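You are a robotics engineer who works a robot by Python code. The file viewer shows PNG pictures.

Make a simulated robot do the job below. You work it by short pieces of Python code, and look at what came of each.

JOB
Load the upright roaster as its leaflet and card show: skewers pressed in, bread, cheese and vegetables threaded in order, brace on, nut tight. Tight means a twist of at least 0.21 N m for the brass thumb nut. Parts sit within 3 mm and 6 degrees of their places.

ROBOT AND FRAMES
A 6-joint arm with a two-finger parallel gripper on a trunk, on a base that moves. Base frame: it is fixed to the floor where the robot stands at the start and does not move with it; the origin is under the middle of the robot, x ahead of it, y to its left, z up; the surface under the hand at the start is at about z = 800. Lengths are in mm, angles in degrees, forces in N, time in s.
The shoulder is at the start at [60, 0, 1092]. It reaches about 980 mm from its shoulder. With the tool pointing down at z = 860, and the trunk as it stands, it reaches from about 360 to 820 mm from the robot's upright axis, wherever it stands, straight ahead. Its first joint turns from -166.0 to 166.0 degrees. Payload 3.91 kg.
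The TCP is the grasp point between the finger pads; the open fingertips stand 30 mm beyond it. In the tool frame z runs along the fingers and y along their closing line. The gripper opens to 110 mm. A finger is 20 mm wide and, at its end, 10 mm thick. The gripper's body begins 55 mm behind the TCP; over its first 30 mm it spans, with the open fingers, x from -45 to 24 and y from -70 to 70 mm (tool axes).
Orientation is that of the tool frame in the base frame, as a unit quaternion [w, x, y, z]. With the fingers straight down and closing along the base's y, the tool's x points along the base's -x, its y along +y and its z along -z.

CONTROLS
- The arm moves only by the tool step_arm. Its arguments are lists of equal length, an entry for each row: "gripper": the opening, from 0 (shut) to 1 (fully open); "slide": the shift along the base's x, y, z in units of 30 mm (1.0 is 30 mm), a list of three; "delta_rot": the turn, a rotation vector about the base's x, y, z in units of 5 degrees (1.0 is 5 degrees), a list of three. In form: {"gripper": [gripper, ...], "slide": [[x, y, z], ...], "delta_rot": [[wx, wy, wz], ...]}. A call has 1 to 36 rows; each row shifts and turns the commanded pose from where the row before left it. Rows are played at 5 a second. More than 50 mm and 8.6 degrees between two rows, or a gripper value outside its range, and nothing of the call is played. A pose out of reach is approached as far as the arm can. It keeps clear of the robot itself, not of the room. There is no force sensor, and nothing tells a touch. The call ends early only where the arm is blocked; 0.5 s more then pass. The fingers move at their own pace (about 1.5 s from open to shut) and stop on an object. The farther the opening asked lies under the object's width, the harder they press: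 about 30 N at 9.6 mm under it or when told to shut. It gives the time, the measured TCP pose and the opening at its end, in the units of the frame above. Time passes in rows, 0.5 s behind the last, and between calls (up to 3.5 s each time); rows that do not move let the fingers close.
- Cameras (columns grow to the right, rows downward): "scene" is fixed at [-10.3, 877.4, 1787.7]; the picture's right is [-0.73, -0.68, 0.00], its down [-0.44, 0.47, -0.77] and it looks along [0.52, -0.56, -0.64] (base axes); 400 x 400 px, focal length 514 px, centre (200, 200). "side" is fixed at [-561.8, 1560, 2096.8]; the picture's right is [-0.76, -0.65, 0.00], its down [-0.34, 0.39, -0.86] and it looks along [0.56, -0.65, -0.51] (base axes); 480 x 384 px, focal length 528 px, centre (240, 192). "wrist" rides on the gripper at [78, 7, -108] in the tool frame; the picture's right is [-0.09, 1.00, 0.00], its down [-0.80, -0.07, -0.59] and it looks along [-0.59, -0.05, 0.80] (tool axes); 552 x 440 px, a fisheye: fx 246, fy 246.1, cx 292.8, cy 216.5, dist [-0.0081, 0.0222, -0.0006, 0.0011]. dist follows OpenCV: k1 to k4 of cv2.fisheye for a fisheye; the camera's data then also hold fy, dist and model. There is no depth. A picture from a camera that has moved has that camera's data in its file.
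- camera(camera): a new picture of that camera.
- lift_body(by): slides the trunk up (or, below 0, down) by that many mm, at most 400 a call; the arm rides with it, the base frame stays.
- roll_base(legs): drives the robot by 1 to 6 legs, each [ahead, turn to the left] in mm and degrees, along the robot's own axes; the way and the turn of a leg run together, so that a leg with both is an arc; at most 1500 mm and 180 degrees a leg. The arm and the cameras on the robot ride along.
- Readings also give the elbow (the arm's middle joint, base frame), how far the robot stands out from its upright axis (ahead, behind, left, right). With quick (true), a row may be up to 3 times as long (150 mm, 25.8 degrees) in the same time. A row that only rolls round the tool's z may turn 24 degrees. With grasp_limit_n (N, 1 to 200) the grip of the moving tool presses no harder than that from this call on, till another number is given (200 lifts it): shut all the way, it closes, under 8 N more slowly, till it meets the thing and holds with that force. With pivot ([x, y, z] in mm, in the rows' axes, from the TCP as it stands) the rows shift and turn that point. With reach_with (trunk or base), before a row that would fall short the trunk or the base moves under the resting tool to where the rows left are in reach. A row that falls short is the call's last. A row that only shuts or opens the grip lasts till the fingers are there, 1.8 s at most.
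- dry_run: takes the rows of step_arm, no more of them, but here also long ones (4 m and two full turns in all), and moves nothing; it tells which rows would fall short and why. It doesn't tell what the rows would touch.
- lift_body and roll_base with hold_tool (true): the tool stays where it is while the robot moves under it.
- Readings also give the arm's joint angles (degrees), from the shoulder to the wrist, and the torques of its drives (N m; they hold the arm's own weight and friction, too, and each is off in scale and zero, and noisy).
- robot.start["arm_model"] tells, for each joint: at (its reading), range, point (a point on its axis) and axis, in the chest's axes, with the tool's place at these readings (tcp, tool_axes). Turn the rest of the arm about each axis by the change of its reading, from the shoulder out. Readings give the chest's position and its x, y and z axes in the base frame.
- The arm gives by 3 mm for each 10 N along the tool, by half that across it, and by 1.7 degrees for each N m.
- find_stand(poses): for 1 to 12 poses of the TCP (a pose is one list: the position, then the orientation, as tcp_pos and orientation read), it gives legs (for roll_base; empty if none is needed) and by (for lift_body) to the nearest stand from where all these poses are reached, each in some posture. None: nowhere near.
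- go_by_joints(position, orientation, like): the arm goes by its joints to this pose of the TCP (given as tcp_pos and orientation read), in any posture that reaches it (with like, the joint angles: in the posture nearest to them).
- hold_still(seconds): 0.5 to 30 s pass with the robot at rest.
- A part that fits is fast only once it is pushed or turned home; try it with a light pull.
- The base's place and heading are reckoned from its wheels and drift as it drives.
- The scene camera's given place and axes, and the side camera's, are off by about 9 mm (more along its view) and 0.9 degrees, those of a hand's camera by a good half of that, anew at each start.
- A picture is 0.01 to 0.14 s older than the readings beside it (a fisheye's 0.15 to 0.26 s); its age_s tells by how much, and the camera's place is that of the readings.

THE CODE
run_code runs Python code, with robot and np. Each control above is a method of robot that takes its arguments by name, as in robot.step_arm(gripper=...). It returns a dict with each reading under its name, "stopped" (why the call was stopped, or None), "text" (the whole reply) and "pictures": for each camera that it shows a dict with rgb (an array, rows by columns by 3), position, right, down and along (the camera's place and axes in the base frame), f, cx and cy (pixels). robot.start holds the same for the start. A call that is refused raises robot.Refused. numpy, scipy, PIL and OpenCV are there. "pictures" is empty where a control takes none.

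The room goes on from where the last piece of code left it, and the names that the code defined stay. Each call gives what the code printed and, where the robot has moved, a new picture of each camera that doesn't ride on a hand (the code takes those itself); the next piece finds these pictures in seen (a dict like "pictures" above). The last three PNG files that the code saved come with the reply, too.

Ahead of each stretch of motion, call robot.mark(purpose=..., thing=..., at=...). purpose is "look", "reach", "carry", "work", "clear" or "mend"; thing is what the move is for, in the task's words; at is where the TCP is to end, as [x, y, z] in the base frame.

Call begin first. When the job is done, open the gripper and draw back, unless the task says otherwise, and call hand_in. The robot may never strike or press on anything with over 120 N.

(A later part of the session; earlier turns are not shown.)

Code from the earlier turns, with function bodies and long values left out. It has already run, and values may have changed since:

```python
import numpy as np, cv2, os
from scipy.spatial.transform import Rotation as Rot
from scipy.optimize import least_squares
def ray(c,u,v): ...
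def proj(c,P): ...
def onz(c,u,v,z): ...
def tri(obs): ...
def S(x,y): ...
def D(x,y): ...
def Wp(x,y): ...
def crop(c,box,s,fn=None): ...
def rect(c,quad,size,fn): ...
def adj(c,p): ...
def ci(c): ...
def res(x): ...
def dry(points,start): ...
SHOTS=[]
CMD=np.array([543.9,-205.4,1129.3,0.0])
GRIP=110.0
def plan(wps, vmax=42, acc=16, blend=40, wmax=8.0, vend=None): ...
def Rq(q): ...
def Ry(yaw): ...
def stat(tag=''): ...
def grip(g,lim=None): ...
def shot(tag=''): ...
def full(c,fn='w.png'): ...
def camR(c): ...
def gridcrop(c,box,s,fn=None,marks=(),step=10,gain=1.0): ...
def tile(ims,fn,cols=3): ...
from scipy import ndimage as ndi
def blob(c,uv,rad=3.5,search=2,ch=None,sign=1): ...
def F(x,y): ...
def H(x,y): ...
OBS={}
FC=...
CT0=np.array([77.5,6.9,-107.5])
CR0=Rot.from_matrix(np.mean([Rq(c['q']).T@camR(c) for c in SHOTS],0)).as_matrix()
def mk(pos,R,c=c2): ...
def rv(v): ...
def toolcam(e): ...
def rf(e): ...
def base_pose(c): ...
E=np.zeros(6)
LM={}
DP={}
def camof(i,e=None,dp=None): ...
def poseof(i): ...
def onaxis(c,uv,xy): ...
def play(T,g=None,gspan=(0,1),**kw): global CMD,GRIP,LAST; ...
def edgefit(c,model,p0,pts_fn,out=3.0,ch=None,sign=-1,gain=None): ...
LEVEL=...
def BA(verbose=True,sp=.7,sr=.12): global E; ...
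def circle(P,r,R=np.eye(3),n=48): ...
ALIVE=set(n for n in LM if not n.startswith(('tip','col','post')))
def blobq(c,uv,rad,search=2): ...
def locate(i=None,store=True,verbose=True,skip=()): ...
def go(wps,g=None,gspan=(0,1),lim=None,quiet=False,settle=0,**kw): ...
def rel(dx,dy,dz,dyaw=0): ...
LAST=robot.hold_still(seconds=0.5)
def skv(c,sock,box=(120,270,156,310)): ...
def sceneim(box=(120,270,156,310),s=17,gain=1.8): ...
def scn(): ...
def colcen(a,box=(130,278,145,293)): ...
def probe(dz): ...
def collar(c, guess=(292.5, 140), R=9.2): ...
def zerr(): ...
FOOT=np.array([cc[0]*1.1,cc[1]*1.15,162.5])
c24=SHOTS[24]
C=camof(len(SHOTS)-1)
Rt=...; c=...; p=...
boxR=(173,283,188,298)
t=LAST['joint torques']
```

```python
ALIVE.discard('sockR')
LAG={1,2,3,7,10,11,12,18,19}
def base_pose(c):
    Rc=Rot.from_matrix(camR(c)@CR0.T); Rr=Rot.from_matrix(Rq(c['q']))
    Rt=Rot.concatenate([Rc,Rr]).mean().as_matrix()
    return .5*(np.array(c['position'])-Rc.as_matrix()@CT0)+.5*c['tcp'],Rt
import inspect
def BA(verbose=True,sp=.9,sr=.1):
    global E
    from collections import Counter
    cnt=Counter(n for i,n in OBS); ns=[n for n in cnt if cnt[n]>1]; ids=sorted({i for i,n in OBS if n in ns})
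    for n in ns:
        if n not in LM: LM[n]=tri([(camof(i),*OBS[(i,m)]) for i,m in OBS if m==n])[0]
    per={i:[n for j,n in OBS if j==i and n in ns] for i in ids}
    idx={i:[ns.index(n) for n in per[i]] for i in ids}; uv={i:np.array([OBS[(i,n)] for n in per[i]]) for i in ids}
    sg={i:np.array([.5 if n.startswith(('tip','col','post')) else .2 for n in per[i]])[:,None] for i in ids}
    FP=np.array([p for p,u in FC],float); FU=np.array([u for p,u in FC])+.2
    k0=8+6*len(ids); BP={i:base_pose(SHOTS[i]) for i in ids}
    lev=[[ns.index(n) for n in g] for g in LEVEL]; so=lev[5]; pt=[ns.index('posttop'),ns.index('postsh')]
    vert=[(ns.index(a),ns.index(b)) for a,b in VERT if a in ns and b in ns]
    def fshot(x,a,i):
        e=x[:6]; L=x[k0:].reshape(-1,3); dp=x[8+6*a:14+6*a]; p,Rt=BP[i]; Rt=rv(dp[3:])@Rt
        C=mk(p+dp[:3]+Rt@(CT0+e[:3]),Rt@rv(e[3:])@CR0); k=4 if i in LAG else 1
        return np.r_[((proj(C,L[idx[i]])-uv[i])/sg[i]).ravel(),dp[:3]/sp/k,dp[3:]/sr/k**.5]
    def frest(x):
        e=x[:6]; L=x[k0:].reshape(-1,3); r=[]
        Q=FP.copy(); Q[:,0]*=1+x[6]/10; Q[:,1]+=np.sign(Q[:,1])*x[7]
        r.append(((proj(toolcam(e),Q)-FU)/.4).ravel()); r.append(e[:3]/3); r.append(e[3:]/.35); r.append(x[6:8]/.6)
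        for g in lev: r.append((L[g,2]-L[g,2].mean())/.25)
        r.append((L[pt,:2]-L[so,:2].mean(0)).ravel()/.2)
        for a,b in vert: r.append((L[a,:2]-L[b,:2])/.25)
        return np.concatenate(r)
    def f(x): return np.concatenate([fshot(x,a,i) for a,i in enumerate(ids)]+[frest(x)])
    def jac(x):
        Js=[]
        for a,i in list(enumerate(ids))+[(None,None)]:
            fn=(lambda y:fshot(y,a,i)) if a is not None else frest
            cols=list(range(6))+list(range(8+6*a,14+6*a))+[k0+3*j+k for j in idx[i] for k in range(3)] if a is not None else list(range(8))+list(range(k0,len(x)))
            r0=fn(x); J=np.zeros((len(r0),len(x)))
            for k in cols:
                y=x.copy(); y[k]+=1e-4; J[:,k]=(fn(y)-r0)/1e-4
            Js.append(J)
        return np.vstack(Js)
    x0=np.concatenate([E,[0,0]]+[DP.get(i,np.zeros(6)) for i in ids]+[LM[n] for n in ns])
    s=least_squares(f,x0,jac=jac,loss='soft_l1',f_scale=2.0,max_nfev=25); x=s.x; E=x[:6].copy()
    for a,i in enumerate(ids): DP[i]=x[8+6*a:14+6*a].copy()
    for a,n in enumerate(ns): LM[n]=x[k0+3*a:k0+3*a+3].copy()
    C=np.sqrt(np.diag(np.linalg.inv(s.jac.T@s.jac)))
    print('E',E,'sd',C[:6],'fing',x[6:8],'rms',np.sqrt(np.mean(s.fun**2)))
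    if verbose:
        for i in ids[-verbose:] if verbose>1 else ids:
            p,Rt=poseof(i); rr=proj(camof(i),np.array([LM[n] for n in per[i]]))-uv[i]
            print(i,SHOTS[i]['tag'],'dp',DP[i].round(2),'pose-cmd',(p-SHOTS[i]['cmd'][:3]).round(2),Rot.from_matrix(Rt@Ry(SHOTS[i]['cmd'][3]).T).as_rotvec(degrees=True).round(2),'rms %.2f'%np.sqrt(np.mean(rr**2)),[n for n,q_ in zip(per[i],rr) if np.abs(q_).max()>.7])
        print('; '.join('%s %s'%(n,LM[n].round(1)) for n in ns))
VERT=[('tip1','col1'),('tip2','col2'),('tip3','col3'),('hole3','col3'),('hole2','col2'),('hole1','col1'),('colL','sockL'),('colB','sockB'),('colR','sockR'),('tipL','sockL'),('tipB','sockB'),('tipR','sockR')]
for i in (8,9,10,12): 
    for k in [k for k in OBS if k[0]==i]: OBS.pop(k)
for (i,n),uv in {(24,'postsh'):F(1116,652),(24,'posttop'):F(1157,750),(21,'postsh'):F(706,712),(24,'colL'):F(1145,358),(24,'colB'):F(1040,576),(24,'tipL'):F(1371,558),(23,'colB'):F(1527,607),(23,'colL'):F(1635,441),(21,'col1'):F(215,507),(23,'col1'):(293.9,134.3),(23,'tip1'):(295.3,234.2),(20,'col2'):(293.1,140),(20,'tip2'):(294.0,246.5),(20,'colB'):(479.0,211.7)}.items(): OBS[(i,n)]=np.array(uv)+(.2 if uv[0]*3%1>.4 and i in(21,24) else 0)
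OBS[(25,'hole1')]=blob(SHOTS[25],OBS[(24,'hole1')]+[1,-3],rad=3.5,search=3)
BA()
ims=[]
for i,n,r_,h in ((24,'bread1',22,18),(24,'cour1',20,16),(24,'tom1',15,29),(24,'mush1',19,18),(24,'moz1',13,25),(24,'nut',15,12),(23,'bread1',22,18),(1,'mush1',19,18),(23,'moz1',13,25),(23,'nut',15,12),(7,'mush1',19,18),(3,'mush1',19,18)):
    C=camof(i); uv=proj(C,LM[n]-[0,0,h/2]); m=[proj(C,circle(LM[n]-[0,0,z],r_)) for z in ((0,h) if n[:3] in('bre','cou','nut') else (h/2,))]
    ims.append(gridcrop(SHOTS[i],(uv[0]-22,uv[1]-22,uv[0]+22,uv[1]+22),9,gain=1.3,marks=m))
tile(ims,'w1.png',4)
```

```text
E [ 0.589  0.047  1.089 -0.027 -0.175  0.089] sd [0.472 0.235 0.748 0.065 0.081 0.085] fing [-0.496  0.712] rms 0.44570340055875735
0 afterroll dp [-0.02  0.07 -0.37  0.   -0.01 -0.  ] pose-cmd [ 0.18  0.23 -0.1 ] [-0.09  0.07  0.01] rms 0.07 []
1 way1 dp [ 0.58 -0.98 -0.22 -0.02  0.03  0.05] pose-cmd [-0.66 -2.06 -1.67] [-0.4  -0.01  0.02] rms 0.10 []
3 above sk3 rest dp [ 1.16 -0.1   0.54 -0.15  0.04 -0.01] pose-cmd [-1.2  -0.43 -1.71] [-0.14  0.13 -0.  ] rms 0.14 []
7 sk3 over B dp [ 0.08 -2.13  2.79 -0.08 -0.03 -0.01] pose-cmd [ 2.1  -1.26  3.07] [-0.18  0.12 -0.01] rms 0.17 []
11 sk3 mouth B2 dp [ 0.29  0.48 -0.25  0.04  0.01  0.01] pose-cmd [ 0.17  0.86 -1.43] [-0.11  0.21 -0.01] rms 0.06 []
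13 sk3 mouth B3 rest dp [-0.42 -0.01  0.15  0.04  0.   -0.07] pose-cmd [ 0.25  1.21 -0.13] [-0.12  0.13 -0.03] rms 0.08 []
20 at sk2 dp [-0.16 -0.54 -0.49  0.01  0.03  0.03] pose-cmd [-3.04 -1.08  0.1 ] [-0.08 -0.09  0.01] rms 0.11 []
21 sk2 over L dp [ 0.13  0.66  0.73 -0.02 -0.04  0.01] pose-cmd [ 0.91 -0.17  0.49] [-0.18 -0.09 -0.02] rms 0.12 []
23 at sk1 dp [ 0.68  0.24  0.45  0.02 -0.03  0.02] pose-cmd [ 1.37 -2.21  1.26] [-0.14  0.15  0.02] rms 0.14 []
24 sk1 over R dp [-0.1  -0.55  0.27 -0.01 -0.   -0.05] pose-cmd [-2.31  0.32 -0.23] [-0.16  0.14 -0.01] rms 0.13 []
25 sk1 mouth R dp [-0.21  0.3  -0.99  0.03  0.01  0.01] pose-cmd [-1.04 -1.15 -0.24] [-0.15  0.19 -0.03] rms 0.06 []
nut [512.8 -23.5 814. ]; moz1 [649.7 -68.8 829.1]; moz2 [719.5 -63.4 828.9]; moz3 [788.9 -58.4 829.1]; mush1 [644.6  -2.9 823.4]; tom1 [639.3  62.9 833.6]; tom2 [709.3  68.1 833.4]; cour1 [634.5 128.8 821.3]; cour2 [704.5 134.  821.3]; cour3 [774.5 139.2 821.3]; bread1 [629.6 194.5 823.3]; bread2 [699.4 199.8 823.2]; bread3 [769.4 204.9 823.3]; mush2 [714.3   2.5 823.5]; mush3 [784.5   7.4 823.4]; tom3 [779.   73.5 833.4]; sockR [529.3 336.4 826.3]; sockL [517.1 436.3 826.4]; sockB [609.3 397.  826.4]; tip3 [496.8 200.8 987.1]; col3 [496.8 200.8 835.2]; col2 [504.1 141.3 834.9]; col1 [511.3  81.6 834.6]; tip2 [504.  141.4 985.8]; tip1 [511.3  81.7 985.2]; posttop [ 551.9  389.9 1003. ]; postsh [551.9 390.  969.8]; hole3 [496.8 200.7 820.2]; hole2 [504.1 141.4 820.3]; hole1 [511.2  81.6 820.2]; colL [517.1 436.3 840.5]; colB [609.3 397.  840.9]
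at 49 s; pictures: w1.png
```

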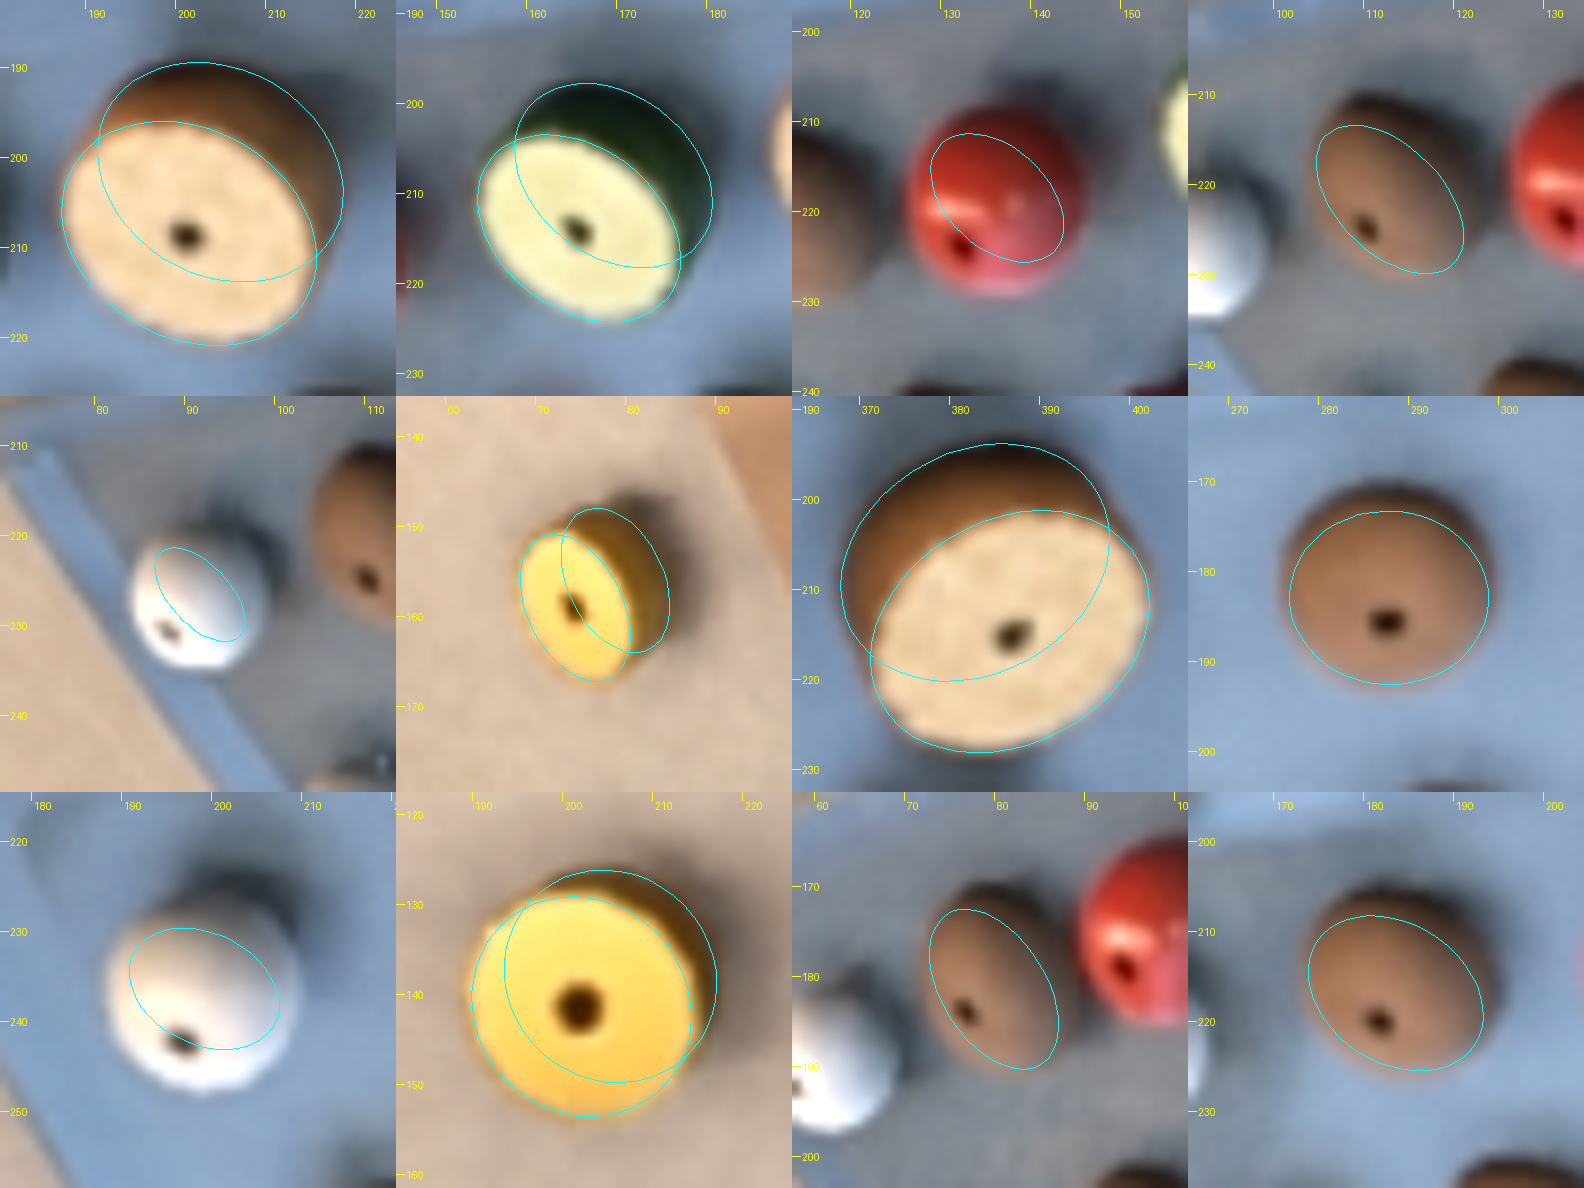

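```python
ALIVE|={'hole1','hole2','hole3'}
YAW=6.0; TRAY=805.2
SK={k:np.r_[LM['sock'+k][:2],992.5] for k in 'LBR'}
DIM={'bre':(44,18),'cou':(40,16),'tom':(34,28.3),'mus':(40,18.2),'moz':(31,23.8)}
def clearance(T,gw,piece=0,ignore=(),extra=()):
    rods=[(k,SK[k],2.) for k in SK if k not in ignore]+([('post',LM['posttop'],6.2)] if 'post' not in ignore else [])+list(extra)
    boxes=[('fing',(-10,10),(-gw/2-11,gw/2+11),30),('fing2',(-11,11),(-gw/2-23,gw/2+23),10),('body',(-45,24),(-72,72),-55),('cam',(24,102),(-22,36),-82)]
    if piece: boxes.append(('piece',(-piece/2,piece/2),(-piece/2,piece/2),35))
    TT=np.vstack([CMD,T]); TT=np.vstack([np.linspace(a,b,6) for a,b in zip(TT[:-1],TT[1:])]); best=(1e9,)
    for t in TT:
        R=Ry(t[3])
        for k,P,r_ in rods:
            q_=R.T@(P-t[:3])
            for n,bx,by,bz in boxes:
                dx=max(bx[0]-q_[0],q_[0]-bx[1],0); dy=max(by[0]-q_[1],q_[1]-by[1],0); dz=max(q_[2]-bz,0)
                d=np.hypot(max(np.hypot(dx,dy)-r_,0),dz)
                if d<best[0]: best=(round(d,1),k,n,t.round(0))
    return best
def reach_piece(n,frm,open_to,z=839.0,off=(0,0),dry=False):
    P=LM[n]; w=DIM[n[:3]][0]; tgt=P[:2]+off; a=CMD[:2].copy()
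    f=(a[1]-262)/(a[1]-tgt[1]); gate=a+(tgt-a)*min(f,.85)
    wps=[[*a,1052,CMD[3]],[*gate,1048,YAW],[*tgt,880 if f<.6 else 940,YAW],[*tgt,z,YAW]]
    T=plan(wps,blend=[22,45,30],vmax=46,acc=15)
    cl=clearance(T,max(open_to,w+14),ignore=(frm,)); print('clear',cl,len(T))
    if dry: return T
    assert cl[0]>6
    robot.mark(purpose='clear',thing='skewer' if open_to<30 else 'threaded piece',at=[float(a[0]),float(a[1]),1045.])
    play(CMD[None,:].copy(),[open_to])
    robot.mark(purpose='reach',thing=NAME[n[:3]],at=[float(tgt[0]),float(tgt[1]),z])
    T=np.vstack([T,T[-1:]]); G=np.full(len(T),w+14.); k=np.argmax(T[:,2]>1030); G[:k]=open_to
    if abs(w+14-open_to)<3.5: G[:]=open_to
    play(T,G); stat()
NAME={'bre':'bread','cou':'courgette','tom':'tomato','mus':'mushroom','moz':'mozzarella'}
reach_piece('bread1','R',26)
c=shot('at bread1'); p,Rt=locate(skip=('bread1',)); C=camof(len(SHOTS)-1); print(Rt.T@(LM['bread1']-p))
gridcrop(c,(215,140,375,265),8,'w1.png',gain=1.1,marks=[proj(C,circle(LM['bread1'],22)),proj(C,circle(LM['bread1']-[0,0,18],22)),proj(C,circle(LM['bread1'],2.75))]); full(c,'w2.png')
```

```text
clear (np.float64(2.4), 'post', 'fing2', array([532., 337., 972.,   0.])) 11
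Traceback (most recent call last):
  File "code40", line 35, in <module>
    reach_piece('bread1','R',26)
    ~~~~~~~~~~~^^^^^^^^^^^^^^^^^
  File "code40", line 27, in reach_piece
    assert cl[0]>6
           ^^^^^^^
AssertionError
at 49 s; pictures: none, as the robot has not moved
```

```python
def clearance(T,G,piece=0,ignore=(),extra=()):
    rods=[(k,SK[k],2.) for k in SK if k not in ignore]+([('post',LM['posttop'],6.2)] if 'post' not in ignore else [])+list(extra)
    G=np.broadcast_to(G,(len(T),)); TT=np.vstack([CMD,T]); best=(1e9,)
    for j,(a,b) in enumerate(zip(TT[:-1],TT[1:])):
        gw=max(G[j],G[max(j-1,0)])
        boxes=[('fing',(-10,10),(-gw/2-11,gw/2+11),30),('fing2',(-11,11),(-gw/2-23,gw/2+23),10),('body',(-45,24),(-72,72),-55),('cam',(24,102),(-22,36),-82)]
        if piece: boxes.append(('piece',(-piece/2,piece/2),(-piece/2,piece/2),35))
        for t in np.linspace(a,b,6):
            R=Ry(t[3])
            for k,P,r_ in rods:
                q_=R.T@(P-t[:3])
                for n,bx,by,bz in boxes:
                    dx=max(bx[0]-q_[0],q_[0]-bx[1],0); dy=max(by[0]-q_[1],q_[1]-by[1],0); dz=max(q_[2]-bz,0)
                    d=np.hypot(max(np.hypot(dx,dy)-r_,0),dz)
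                    if d<best[0]: best=(float(round(d,1)),k,n,t.round(0))
    return best
def reach_piece(n,frm,open_to,z=839.0,off=(0,0),dry=False,what='threaded piece'):
    P=LM[n]; w=DIM[n[:3]][0]; tgt=P[:2]+off; a=CMD[:2].copy()
    f=(a[1]-262)/(a[1]-tgt[1]); gate=a+(tgt-a)*min(f,.85)
    wps=[[*a,1052,CMD[3]],[*gate,1048,YAW],[*tgt,890 if f<.6 else 940,YAW],[*tgt,z,YAW]]
    T=plan(wps,blend=[22,45,30],vmax=46,acc=15)
    T=np.vstack([T,T[-1:]]); G=np.full(len(T),w+14.); k=np.argmax(T[:,2]>1030)+1; G[:k]=open_to
    if abs(w+14-open_to)<3.5: G[:]=open_to
    cl=clearance(T,G,ignore=(frm,)); print('clear',cl,len(T))
    if dry: return T
    assert cl[0]>4
    if open_to!=GRIP:
        robot.mark(purpose='clear',thing=what,at=[float(a[0]),float(a[1]),1045.])
        play(CMD[None,:].copy(),[open_to])
    robot.mark(purpose='reach',thing=NAME[n[:3]],at=[float(tgt[0]),float(tgt[1]),z])
    play(T,G); stat()
print(reach_piece('bread1','R',26,dry=True).round(0))
reach_piece('bread1','R',26,what='skewer')
c=shot('at bread1'); p,Rt=locate(skip=('bread1',)); C=camof(len(SHOTS)-1); print(Rt.T@(LM['bread1']-p))
gridcrop(c,(215,140,375,265),8,'w1.png',gain=1.1,marks=[proj(C,circle(LM['bread1'],22)),proj(C,circle(LM['bread1']-[0,0,18],22)),proj(C,circle(LM['bread1'],2.75))]); full(c,'w2.png')
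```

```text
clear (12.5, 'post', 'fing2', array([532., 337., 972.,   0.])) 12
[[ 532.  337.  983.    0.]
 [ 532.  337. 1008.    0.]
 [ 536.  332. 1047.    0.]
 [ 561.  295. 1050.    3.]
 [ 585.  261. 1033.    6.]
 [ 599.  239.  995.    6.]
 [ 611.  222.  954.    6.]
 [ 623.  205.  913.    6.]
 [ 629.  195.  875.    6.]
 [ 630.  195.  849.    6.]
 [ 630.  195.  839.    6.]
 [ 630.  195.  839.    6.]]
clear (12.5, 'post', 'fing2', array([532., 337., 972.,   0.])) 12
 t 52.9 cmd [629.631 194.53  839.      6.   ] err [ 0.269 -1.53  -1.1  ] rot [ 0.235 -0.102  0.074] gw 57.2 tq [-0.07, -22.13, 0.13, -5.02, -0.03, -0.07, 0.17] q7 15.8
no landmarks
[ 0.274  0.607 14.931]
at 53 s; pictures: scene, side, w1.png, w2.png
```

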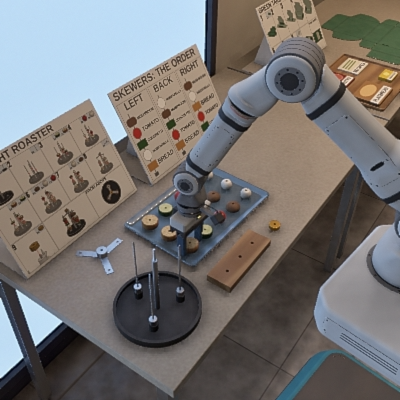

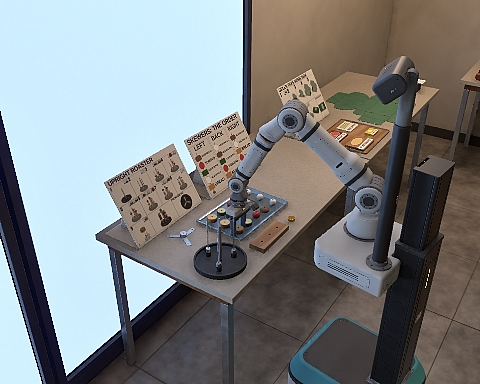

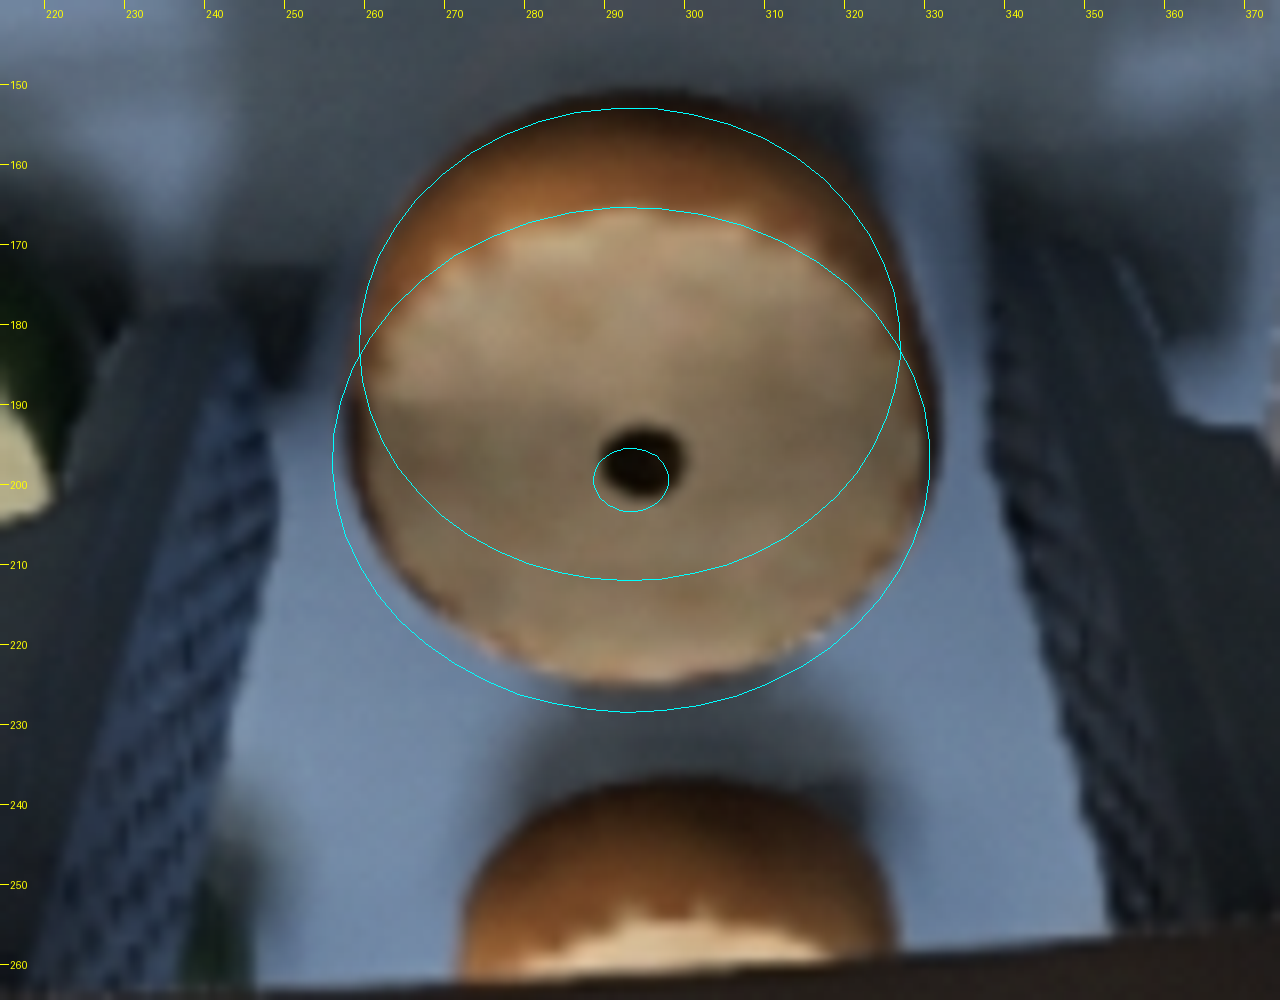

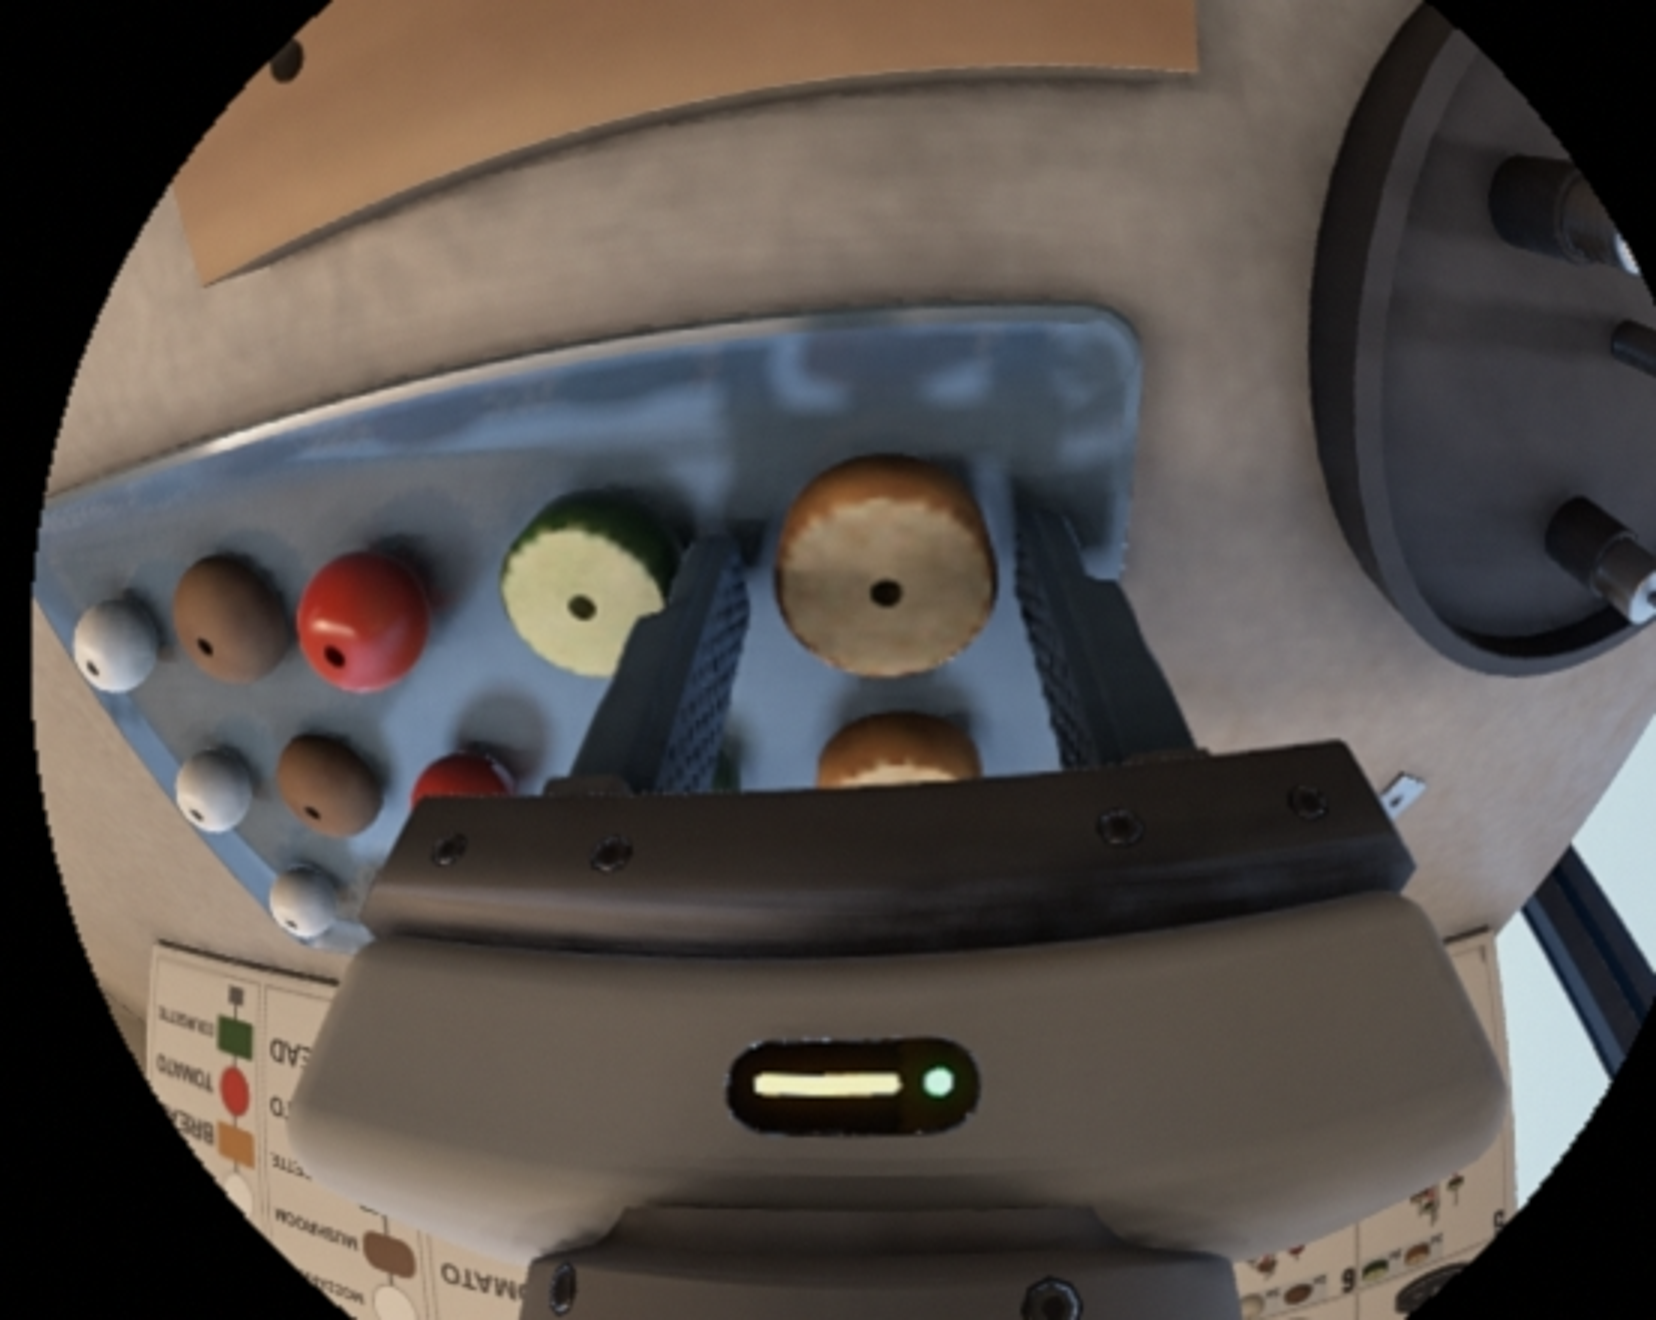

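```python
HR={'bre':3.,'cou':3.,'tom':3.,'mus':3.,'moz':3.,'hol':3.7,'nut':3.1,'soc':3.7,'br_':3.0}
def holefit(c,C,P,r0,search=4.,Rp=np.eye(3),dbg=False):
    g=c.get('_g')
    if g is None: g=c['_g']=ndi.spline_filter(c['rgb'].astype(float).max(2)*.5+c['rgb'].astype(float).mean(2)*.5,order=3)
    st=.25; m=int((search+r0+3)/st); ax=np.arange(-m,m+1)*st; X,Y=np.meshgrid(ax,ax)
    W=np.array(P)+np.stack([X,Y,0*X],-1)@Rp.T; uv=proj(C,W)
    if uv[...,0].min()<2 or uv[...,0].max()>549 or uv[...,1].min()<2 or uv[...,1].max()>437: return None
    if np.hypot(uv[m,m,0]-292.8,uv[m,m,1]-216.5)>272: return None
    pa=ndi.map_coordinates(g,[uv[...,1],uv[...,0]],order=3,prefilter=False)
    k=int((r0+2.5)/st); kx=np.arange(-k,k+1)*st; rr=np.hypot(*np.meshgrid(kx,kx))
    inn=(rr<r0*.8)*1.; out=((rr>r0+.8)&(rr<r0+2.5))*1.
    a=cv2.filter2D(pa,-1,inn/inn.sum()); b=cv2.filter2D(pa,-1,out/out.sum())
    sc=(b-a)/(b+15); sc[np.hypot(X,Y)>search]=-9; j,i=np.unravel_index(sc.argmax(),sc.shape)
    if sc[j,i]<.13 or np.hypot(X[j,i],Y[j,i])>search-.3: return None
    cen=np.array([X[j,i],Y[j,i]]); lo=pa[j,i]
    for it in range(2):
        pts_=[]
        for an in np.linspace(0,2*np.pi,24,endpoint=False):
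            r=np.arange(.5,r0+2.6,.1); d=np.array([np.cos(an),np.sin(an)]); q_=(cen+r[:,None]*d)/st+m
            pr=ndi.map_coordinates(pa,[q_[:,1],q_[:,0]],order=1); hi=pr[-8:].mean(); l_=min(pr[:int(r0*6)].min(),lo+.3*(hi-lo))
            if hi-l_<12: continue
            th=(hi+l_)/2; kk=np.where((pr[:-1]<th)&(pr[1:]>=th))[0]
            if len(kk): kk=kk[-1]; pts_.append(cen+d*(r[kk]+.1*(th-pr[kk])/(pr[kk+1]-pr[kk])))
        if len(pts_)<20: return None
        pts_=np.array(pts_); s=least_squares(lambda v:np.linalg.norm(pts_-v[:2],axis=1)-v[2],[*cen,r0],loss='soft_l1',f_scale=.15); cen=s.x[:2]
    rms=np.sqrt(np.mean(s.fun**2))
    if rms>.42 or not r0*.7<s.x[2]<r0*1.3: return None
    Q=np.array(P)+Rp@np.r_[cen,0]
    return (proj(C,Q),Q,s.x[2],rms)
def hidden(uv): return uv[1]>262-max(0,(uv[0]-280))*.08-2 and 120<uv[0]<470
def locate(i=None,store=True,verbose=True,skip=(),extra=None):
    i=len(SHOTS)-1 if i is None else i; c=SHOTS[i]; dp=np.zeros(6)
    for it,(search,tol) in enumerate(((6,1.5),(2,.7))):
        C=camof(i,dp=dp); ob={}
        for n in ALIVE:
            if n in skip or hidden(proj(C,LM[n])): continue
            b=holefit(c,C,LM[n],HR[n[:3]],search)
            if b is not None: ob[n]=b[0]
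        for rep in range(2):
            if not ob: print('no landmarks'); DP[i]=np.zeros(6); return poseof(i)
            ns=list(ob); X=np.array([LM[n] for n in ns]); U=np.array([ob[n] for n in ns])
            f=lambda d:np.r_[((proj(camof(i,dp=d),X)-U)/.2).ravel(),d[:3]/.9,d[3:]/.07]
            s=least_squares(f,dp,loss='cauchy' if rep==0 else 'linear',f_scale=3.0); dp=s.x
            rr=np.linalg.norm(proj(camof(i,dp=dp),X)-U,axis=1)
            ob={n:ob[n] for n,a in zip(ns,rr) if a<tol}
    DP[i]=dp
    if store:
        for k in [k for k in OBS if k[0]==i and k[1] in ALIVE]: OBS.pop(k)
        for n in ob: OBS[(i,n)]=ob[n]
    p,Rt=poseof(i)
    if verbose: print('loc',i,c['tag'],'n',len(ob),'rms %.2f'%np.sqrt(np.mean(rr[rr<tol]**2)),'dp',dp.round(2),'pose',p.round(2),'-cmd',(p-c['cmd'][:3]).round(2),'rot',Rot.from_matrix(Rt@Ry(c['cmd'][3]).T).as_rotvec(degrees=True).round(2))
    return p,Rt
iP=len(SHOTS)-1
p,Rt=locate(iP); print([k[1] for k in OBS if k[0]==iP])
C=camof(iP)
for n in ('bread1','cour1','tom1','mush1','moz1','hole1','mush2','moz2'): print(n,holefit(SHOTS[iP],C,LM[n],HR[n[:3]]),LM[n])
BA(verbose=3); p,Rt=poseof(iP); print(Rt.T@(LM['bread1']-p))
```

```text
loc 27 at bread1 n 8 rms 0.23 dp [-0.74 -1.02  3.54  0.03  0.04 -0.06] pose [629.22 192.9  841.74] -cmd [-0.41 -1.63  2.74] rot [ 0.16 -0.01 -0.07]
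['bread1', 'moz3', 'tom1', 'mush1', 'cour1', 'moz2', 'moz1', 'mush2']
bread1 (array([294.92 , 197.365]), array([629.603, 194.458, 823.273]), np.float64(3.131518430005941), np.float64(0.06468895534376619)) [629.631 194.53  823.273]
cour1 (array([193.539, 202.19 ]), array([634.437, 128.727, 821.346]), np.float64(3.1098194714461664), np.float64(0.06957356560040977)) [634.51  128.761 821.346]
tom1 (array([111.095, 218.535]), array([639.425,  63.256, 833.563]), np.float64(3.018988318734101), np.float64(0.04627803677583498)) [639.334  62.895 833.563]
mush1 (array([ 67.948, 215.203]), array([644.476,  -2.694, 823.391]), np.float64(2.809305794471148), np.float64(0.05626531352691792)) [644.645  -2.88  823.391]
moz1 (array([ 30.353, 222.471]), array([649.731, -68.805, 829.136]), np.float64(2.781452296182054), np.float64(0.14336616724618115)) [649.71  -68.815 829.136]
hole1 None [511.229  81.6   820.156]
mush2 (array([103.74 , 270.486]), array([714.038,   2.611, 823.491]), np.float64(2.827117592118599), np.float64(0.06764943348591096)) [714.343   2.508 823.491]
moz2 (array([ 65.166, 271.259]), array([720.   , -64.215, 828.908]), np.float64(2.8824295497015107), np.float64(0.13674151231059373)) [719.521 -63.368 828.908]
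E [ 0.561 -0.014  1.021 -0.046 -0.153  0.078] sd [0.467 0.231 0.747 0.063 0.076 0.084] fing [-0.495  0.721] rms 0.48458367636234273
24 sk1 over R dp [-0.08 -0.32  0.02 -0.01 -0.01 -0.03] pose-cmd [-2.28  0.55 -0.48] [-0.16  0.14 -0.  ] rms 0.12 []
25 sk1 mouth R dp [-0.13  0.49 -1.25  0.05  0.02  0.02] pose-cmd [-0.96 -0.96 -0.49] [-0.14  0.19 -0.02] rms 0.05 []
27 at bread1 dp [-0.55 -0.83  2.98  0.02  0.04 -0.06] pose-cmd [-0.23 -1.44  2.18] [ 0.14 -0.02 -0.07] rms 0.08 []
nut [513.  -23.6 813.3]; moz1 [650.  -68.9 828.5]; moz2 [719.9 -63.5 828.4]; moz3 [789.5 -58.4 828.5]; mush1 [645.   -3.  822.6]; tom1 [639.8  63.  832.8]; tom2 [709.7  68.1 832.7]; cour1 [634.7 128.8 820.7]; cour2 [704.9 134.1 820.6]; cour3 [774.9 139.4 820.6]; bread1 [629.8 194.7 822.6]; bread2 [699.7 200.  822.6]; bread3 [769.8 205.2 822.6]; mush2 [714.7   2.4 822.7]; mush3 [785.    7.4 822.6]; tom3 [779.5  73.5 832.7]; sockR [529.4 336.7 825.8]; sockL [517.1 436.7 825.9]; sockB [609.4 397.4 825.9]; tip3 [496.9 201.  986.8]; col3 [496.9 200.9 834.6]; col2 [504.2 141.4 834.3]; col1 [511.5  81.6 834. ]; tip2 [504.2 141.4 985.4]; tip1 [511.5  81.7 984.8]; posttop [ 551.9  390.2 1002.7]; postsh [551.9 390.3 969.5]; hole3 [496.9 200.9 819.7]; hole2 [504.2 141.4 819.8]; hole1 [511.4  81.6 819.5]; colL [517.1 436.6 840. ]; colB [609.4 397.3 840.4]
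[-0.6    1.475 18.544]
at 53 s; pictures: none, as the robot has not moved
```

```python
def close_on(n,d,lim=12):
    dv=Ry(CMD[3])@np.array([d[0],d[1],0]); 
    if np.hypot(d[0],d[1])>.7: T=np.vstack([rel(dv[0],dv[1],0)]*5); play(T,[0]*5,grasp_limit_n=lim)
    else: play(CMD[None,:].copy(),[0],grasp_limit_n=lim)
    stat('closed')
close_on('bread1',(0,1.3))
ALIVE.discard('bread1')
c=shot('bread1 held'); iH=len(SHOTS)-1; p,Rt=locate(); C=camof(iH)
h=holefit(c,C,LM['bread1'],3.); print(h, Rt.T@(h[1]-p))
gridcrop(c,(215,140,375,265),8,'w1.png',gain=1.1,marks=[proj(C,circle(h[1],22)),proj(C,circle(h[1]-[0,0,18],22)),proj(C,circle(h[1],3.1))])
```

```text
closed t 54.0 cmd [629.495 195.823 839.      6.   ] err [ 0.605 -1.123 -0.7  ] rot [0.229 0.012 0.074] gw 46.5 tq [0.38, -22.39, 0.1, -4.93, 0.01, 0.13, 0.09] q7 15.9
loc 28 bread1 held n 7 rms 0.10 dp [-0.5  -0.43  0.25  0.   -0.01 -0.03] pose [628.8  193.96 838.22] -cmd [-0.7  -1.87 -0.78] rot [ 0.18  0.02 -0.03]
(array([292.458, 201.659]), array([630.384, 194.039, 822.642]), np.float64(3.149552051486789), np.float64(0.03129716660061679)) [-1.586 -0.131 15.574]
at 54 s; pictures: scene, side, w1.png
```

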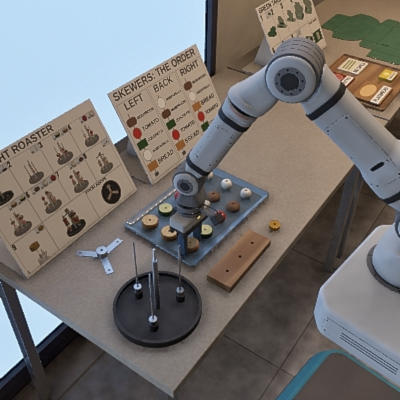

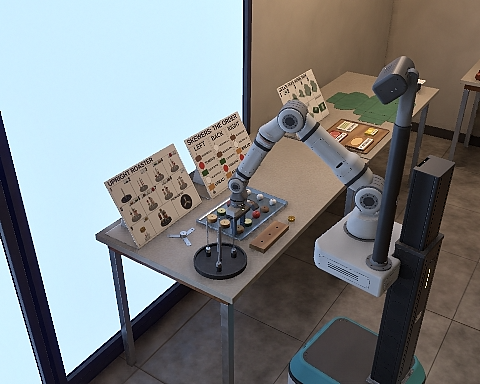

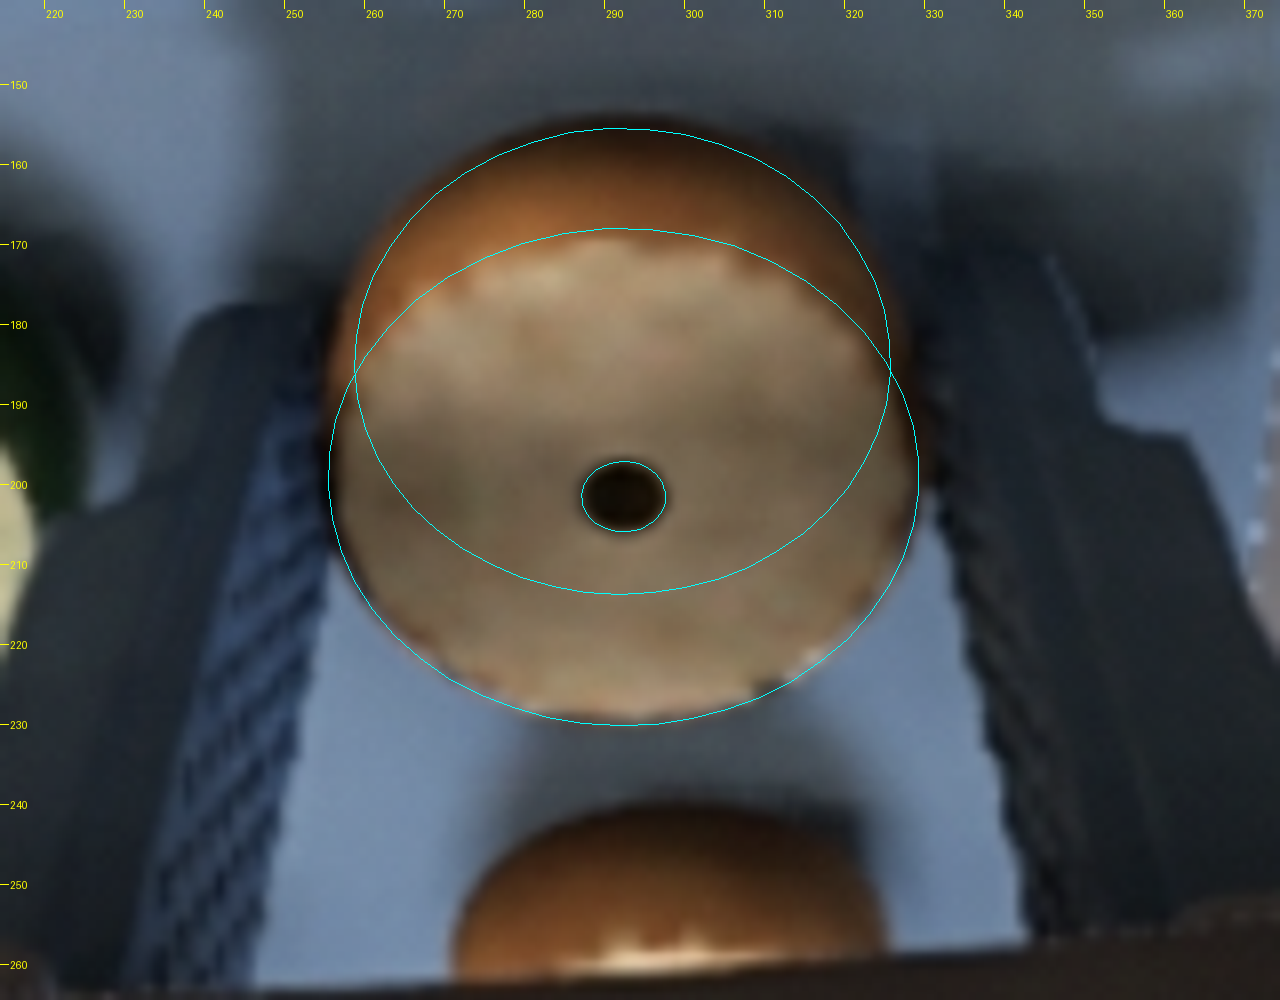

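```python
LAG.add(27)
HOLD=dict(n='bread1',top=Rt.T@(h[1]-p),h=18.)
SK={k:np.r_[LM['sock'+k][:2],992.] for k in 'LBR'}
def carry(k,gap=7,bias=(0,0),dry=False):
    top=HOLD['top']; bot=top+[0,0,HOLD['h']]; a=CMD[:2].copy()
    tgt=(SK[k]-Ry(YAW)@bot)+[bias[0],bias[1],gap]; zt=1003+bot[2]+11
    f=(262-a[1])/(tgt[1]-a[1]); gate=a+(tgt[:2]-a)*max(f,.15)
    if k=='L': wps=[[*a,900,YAW],[*gate,zt+6,YAW],[*tgt[:2],zt+2,YAW],[*tgt,YAW]]; bl=[35,40,12]
    else: wps=[[*a,900,YAW],[*gate,zt+4,YAW],[*tgt[:2],tgt[2]+9,YAW],[*tgt,YAW]]; bl=[35,40,9]
    T=plan(wps,blend=bl,vmax=44,acc=12); T=np.vstack([T,T[-1:],T[-1:]])
    cl=clearance(T,LAST['grip_width'],piece=LAST['grip_width']*.8); print('clear',cl,len(T))
    if dry: return T
    assert cl[0]>3
    robot.mark(purpose='carry',thing=NAME[HOLD['n'][:3]],at=[float(tgt[0]),float(tgt[1]),952.])
    play(T); stat()
def rodline(C,k,z0=842,z1=992): return proj(C,np.array([[*SK[k][:2],z] for z in np.linspace(z0,z1,20)]))
def measure(k,show=True):
    c=shot(HOLD['n']+' over '+k); i=len(SHOTS)-1; p,Rt=locate(); C=camof(i); TC=toolcam(E)
    h=holefit(c,TC,HOLD['top'],3.,search=5)
    if h is None: print('hole not found'); top=HOLD['top']
    else: top=h[1]; print('hole in tool',top,'moved',(top-HOLD['top']).round(2),'r %.2f'%h[2])
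    bot=p+Rt@(top+[0,0,HOLD['h']]); d=SK[k]-bot; print('d',d)
    if show:
        m=[rodline(C,q_) for q_ in 'LBR']+[proj(C,circle(LM['postsh'],6.1)),proj(C,circle(LM['posttop'],3)),proj(TC,circle(top,3.1))]
        gridcrop(c,(160,50,440,265),5,'w1.png',gain=1.2,marks=m)
    return d,top
print(carry('L',dry=True).round(0)); carry('L'); d,top=measure('L'); full(SHOTS[-1],'w2.png')
```

```text
clear (5.6, 'L', 'piece', array([ 515.,  437., 1033.,    6.])) 15
[[ 629.  196.  847.    6.]
 [ 629.  196.  868.    6.]
 [ 628.  199.  899.    6.]
 [ 621.  213.  940.    6.]
 [ 613.  230.  980.    6.]
 [ 605.  247. 1019.    6.]
 [ 592.  275. 1049.    6.]
 [ 573.  314. 1052.    6.]
 [ 555.  354. 1051.    6.]
 [ 536.  393. 1051.    6.]
 [ 522.  422. 1050.    6.]
 [ 516.  436. 1041.    6.]
 [ 515.  437. 1033.    6.]
 [ 515.  437. 1033.    6.]
 [ 515.  437. 1033.    6.]]
clear (5.6, 'L', 'piece', array([ 515.,  437., 1033.,    6.])) 15
 t 57.1 cmd [ 515.484  436.616 1032.574    6.   ] err [ 0.416  0.084 -1.374] rot [ 0.235 -0.102  0.074] gw 46.5 tq [0.69, -21.21, -0.32, -7.46, -0.01, 0.13, 0.11] q7 44.4
loc 29 bread1 over L n 18 rms 0.13 dp [-0.32 -0.07 -0.25 -0.01 -0.02 -0.06] pose [ 515.74  437.05 1031.32] -cmd [ 0.25  0.44 -1.25] rot [ 0.16 -0.05 -0.02]
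hole in tool [-1.595 -0.186 15.574] moved [-0.01 -0.06  0.  ] r 3.13
d [-0.301 -0.476 -5.751]
at 57 s; pictures: scene, side, w1.png, w2.png
```

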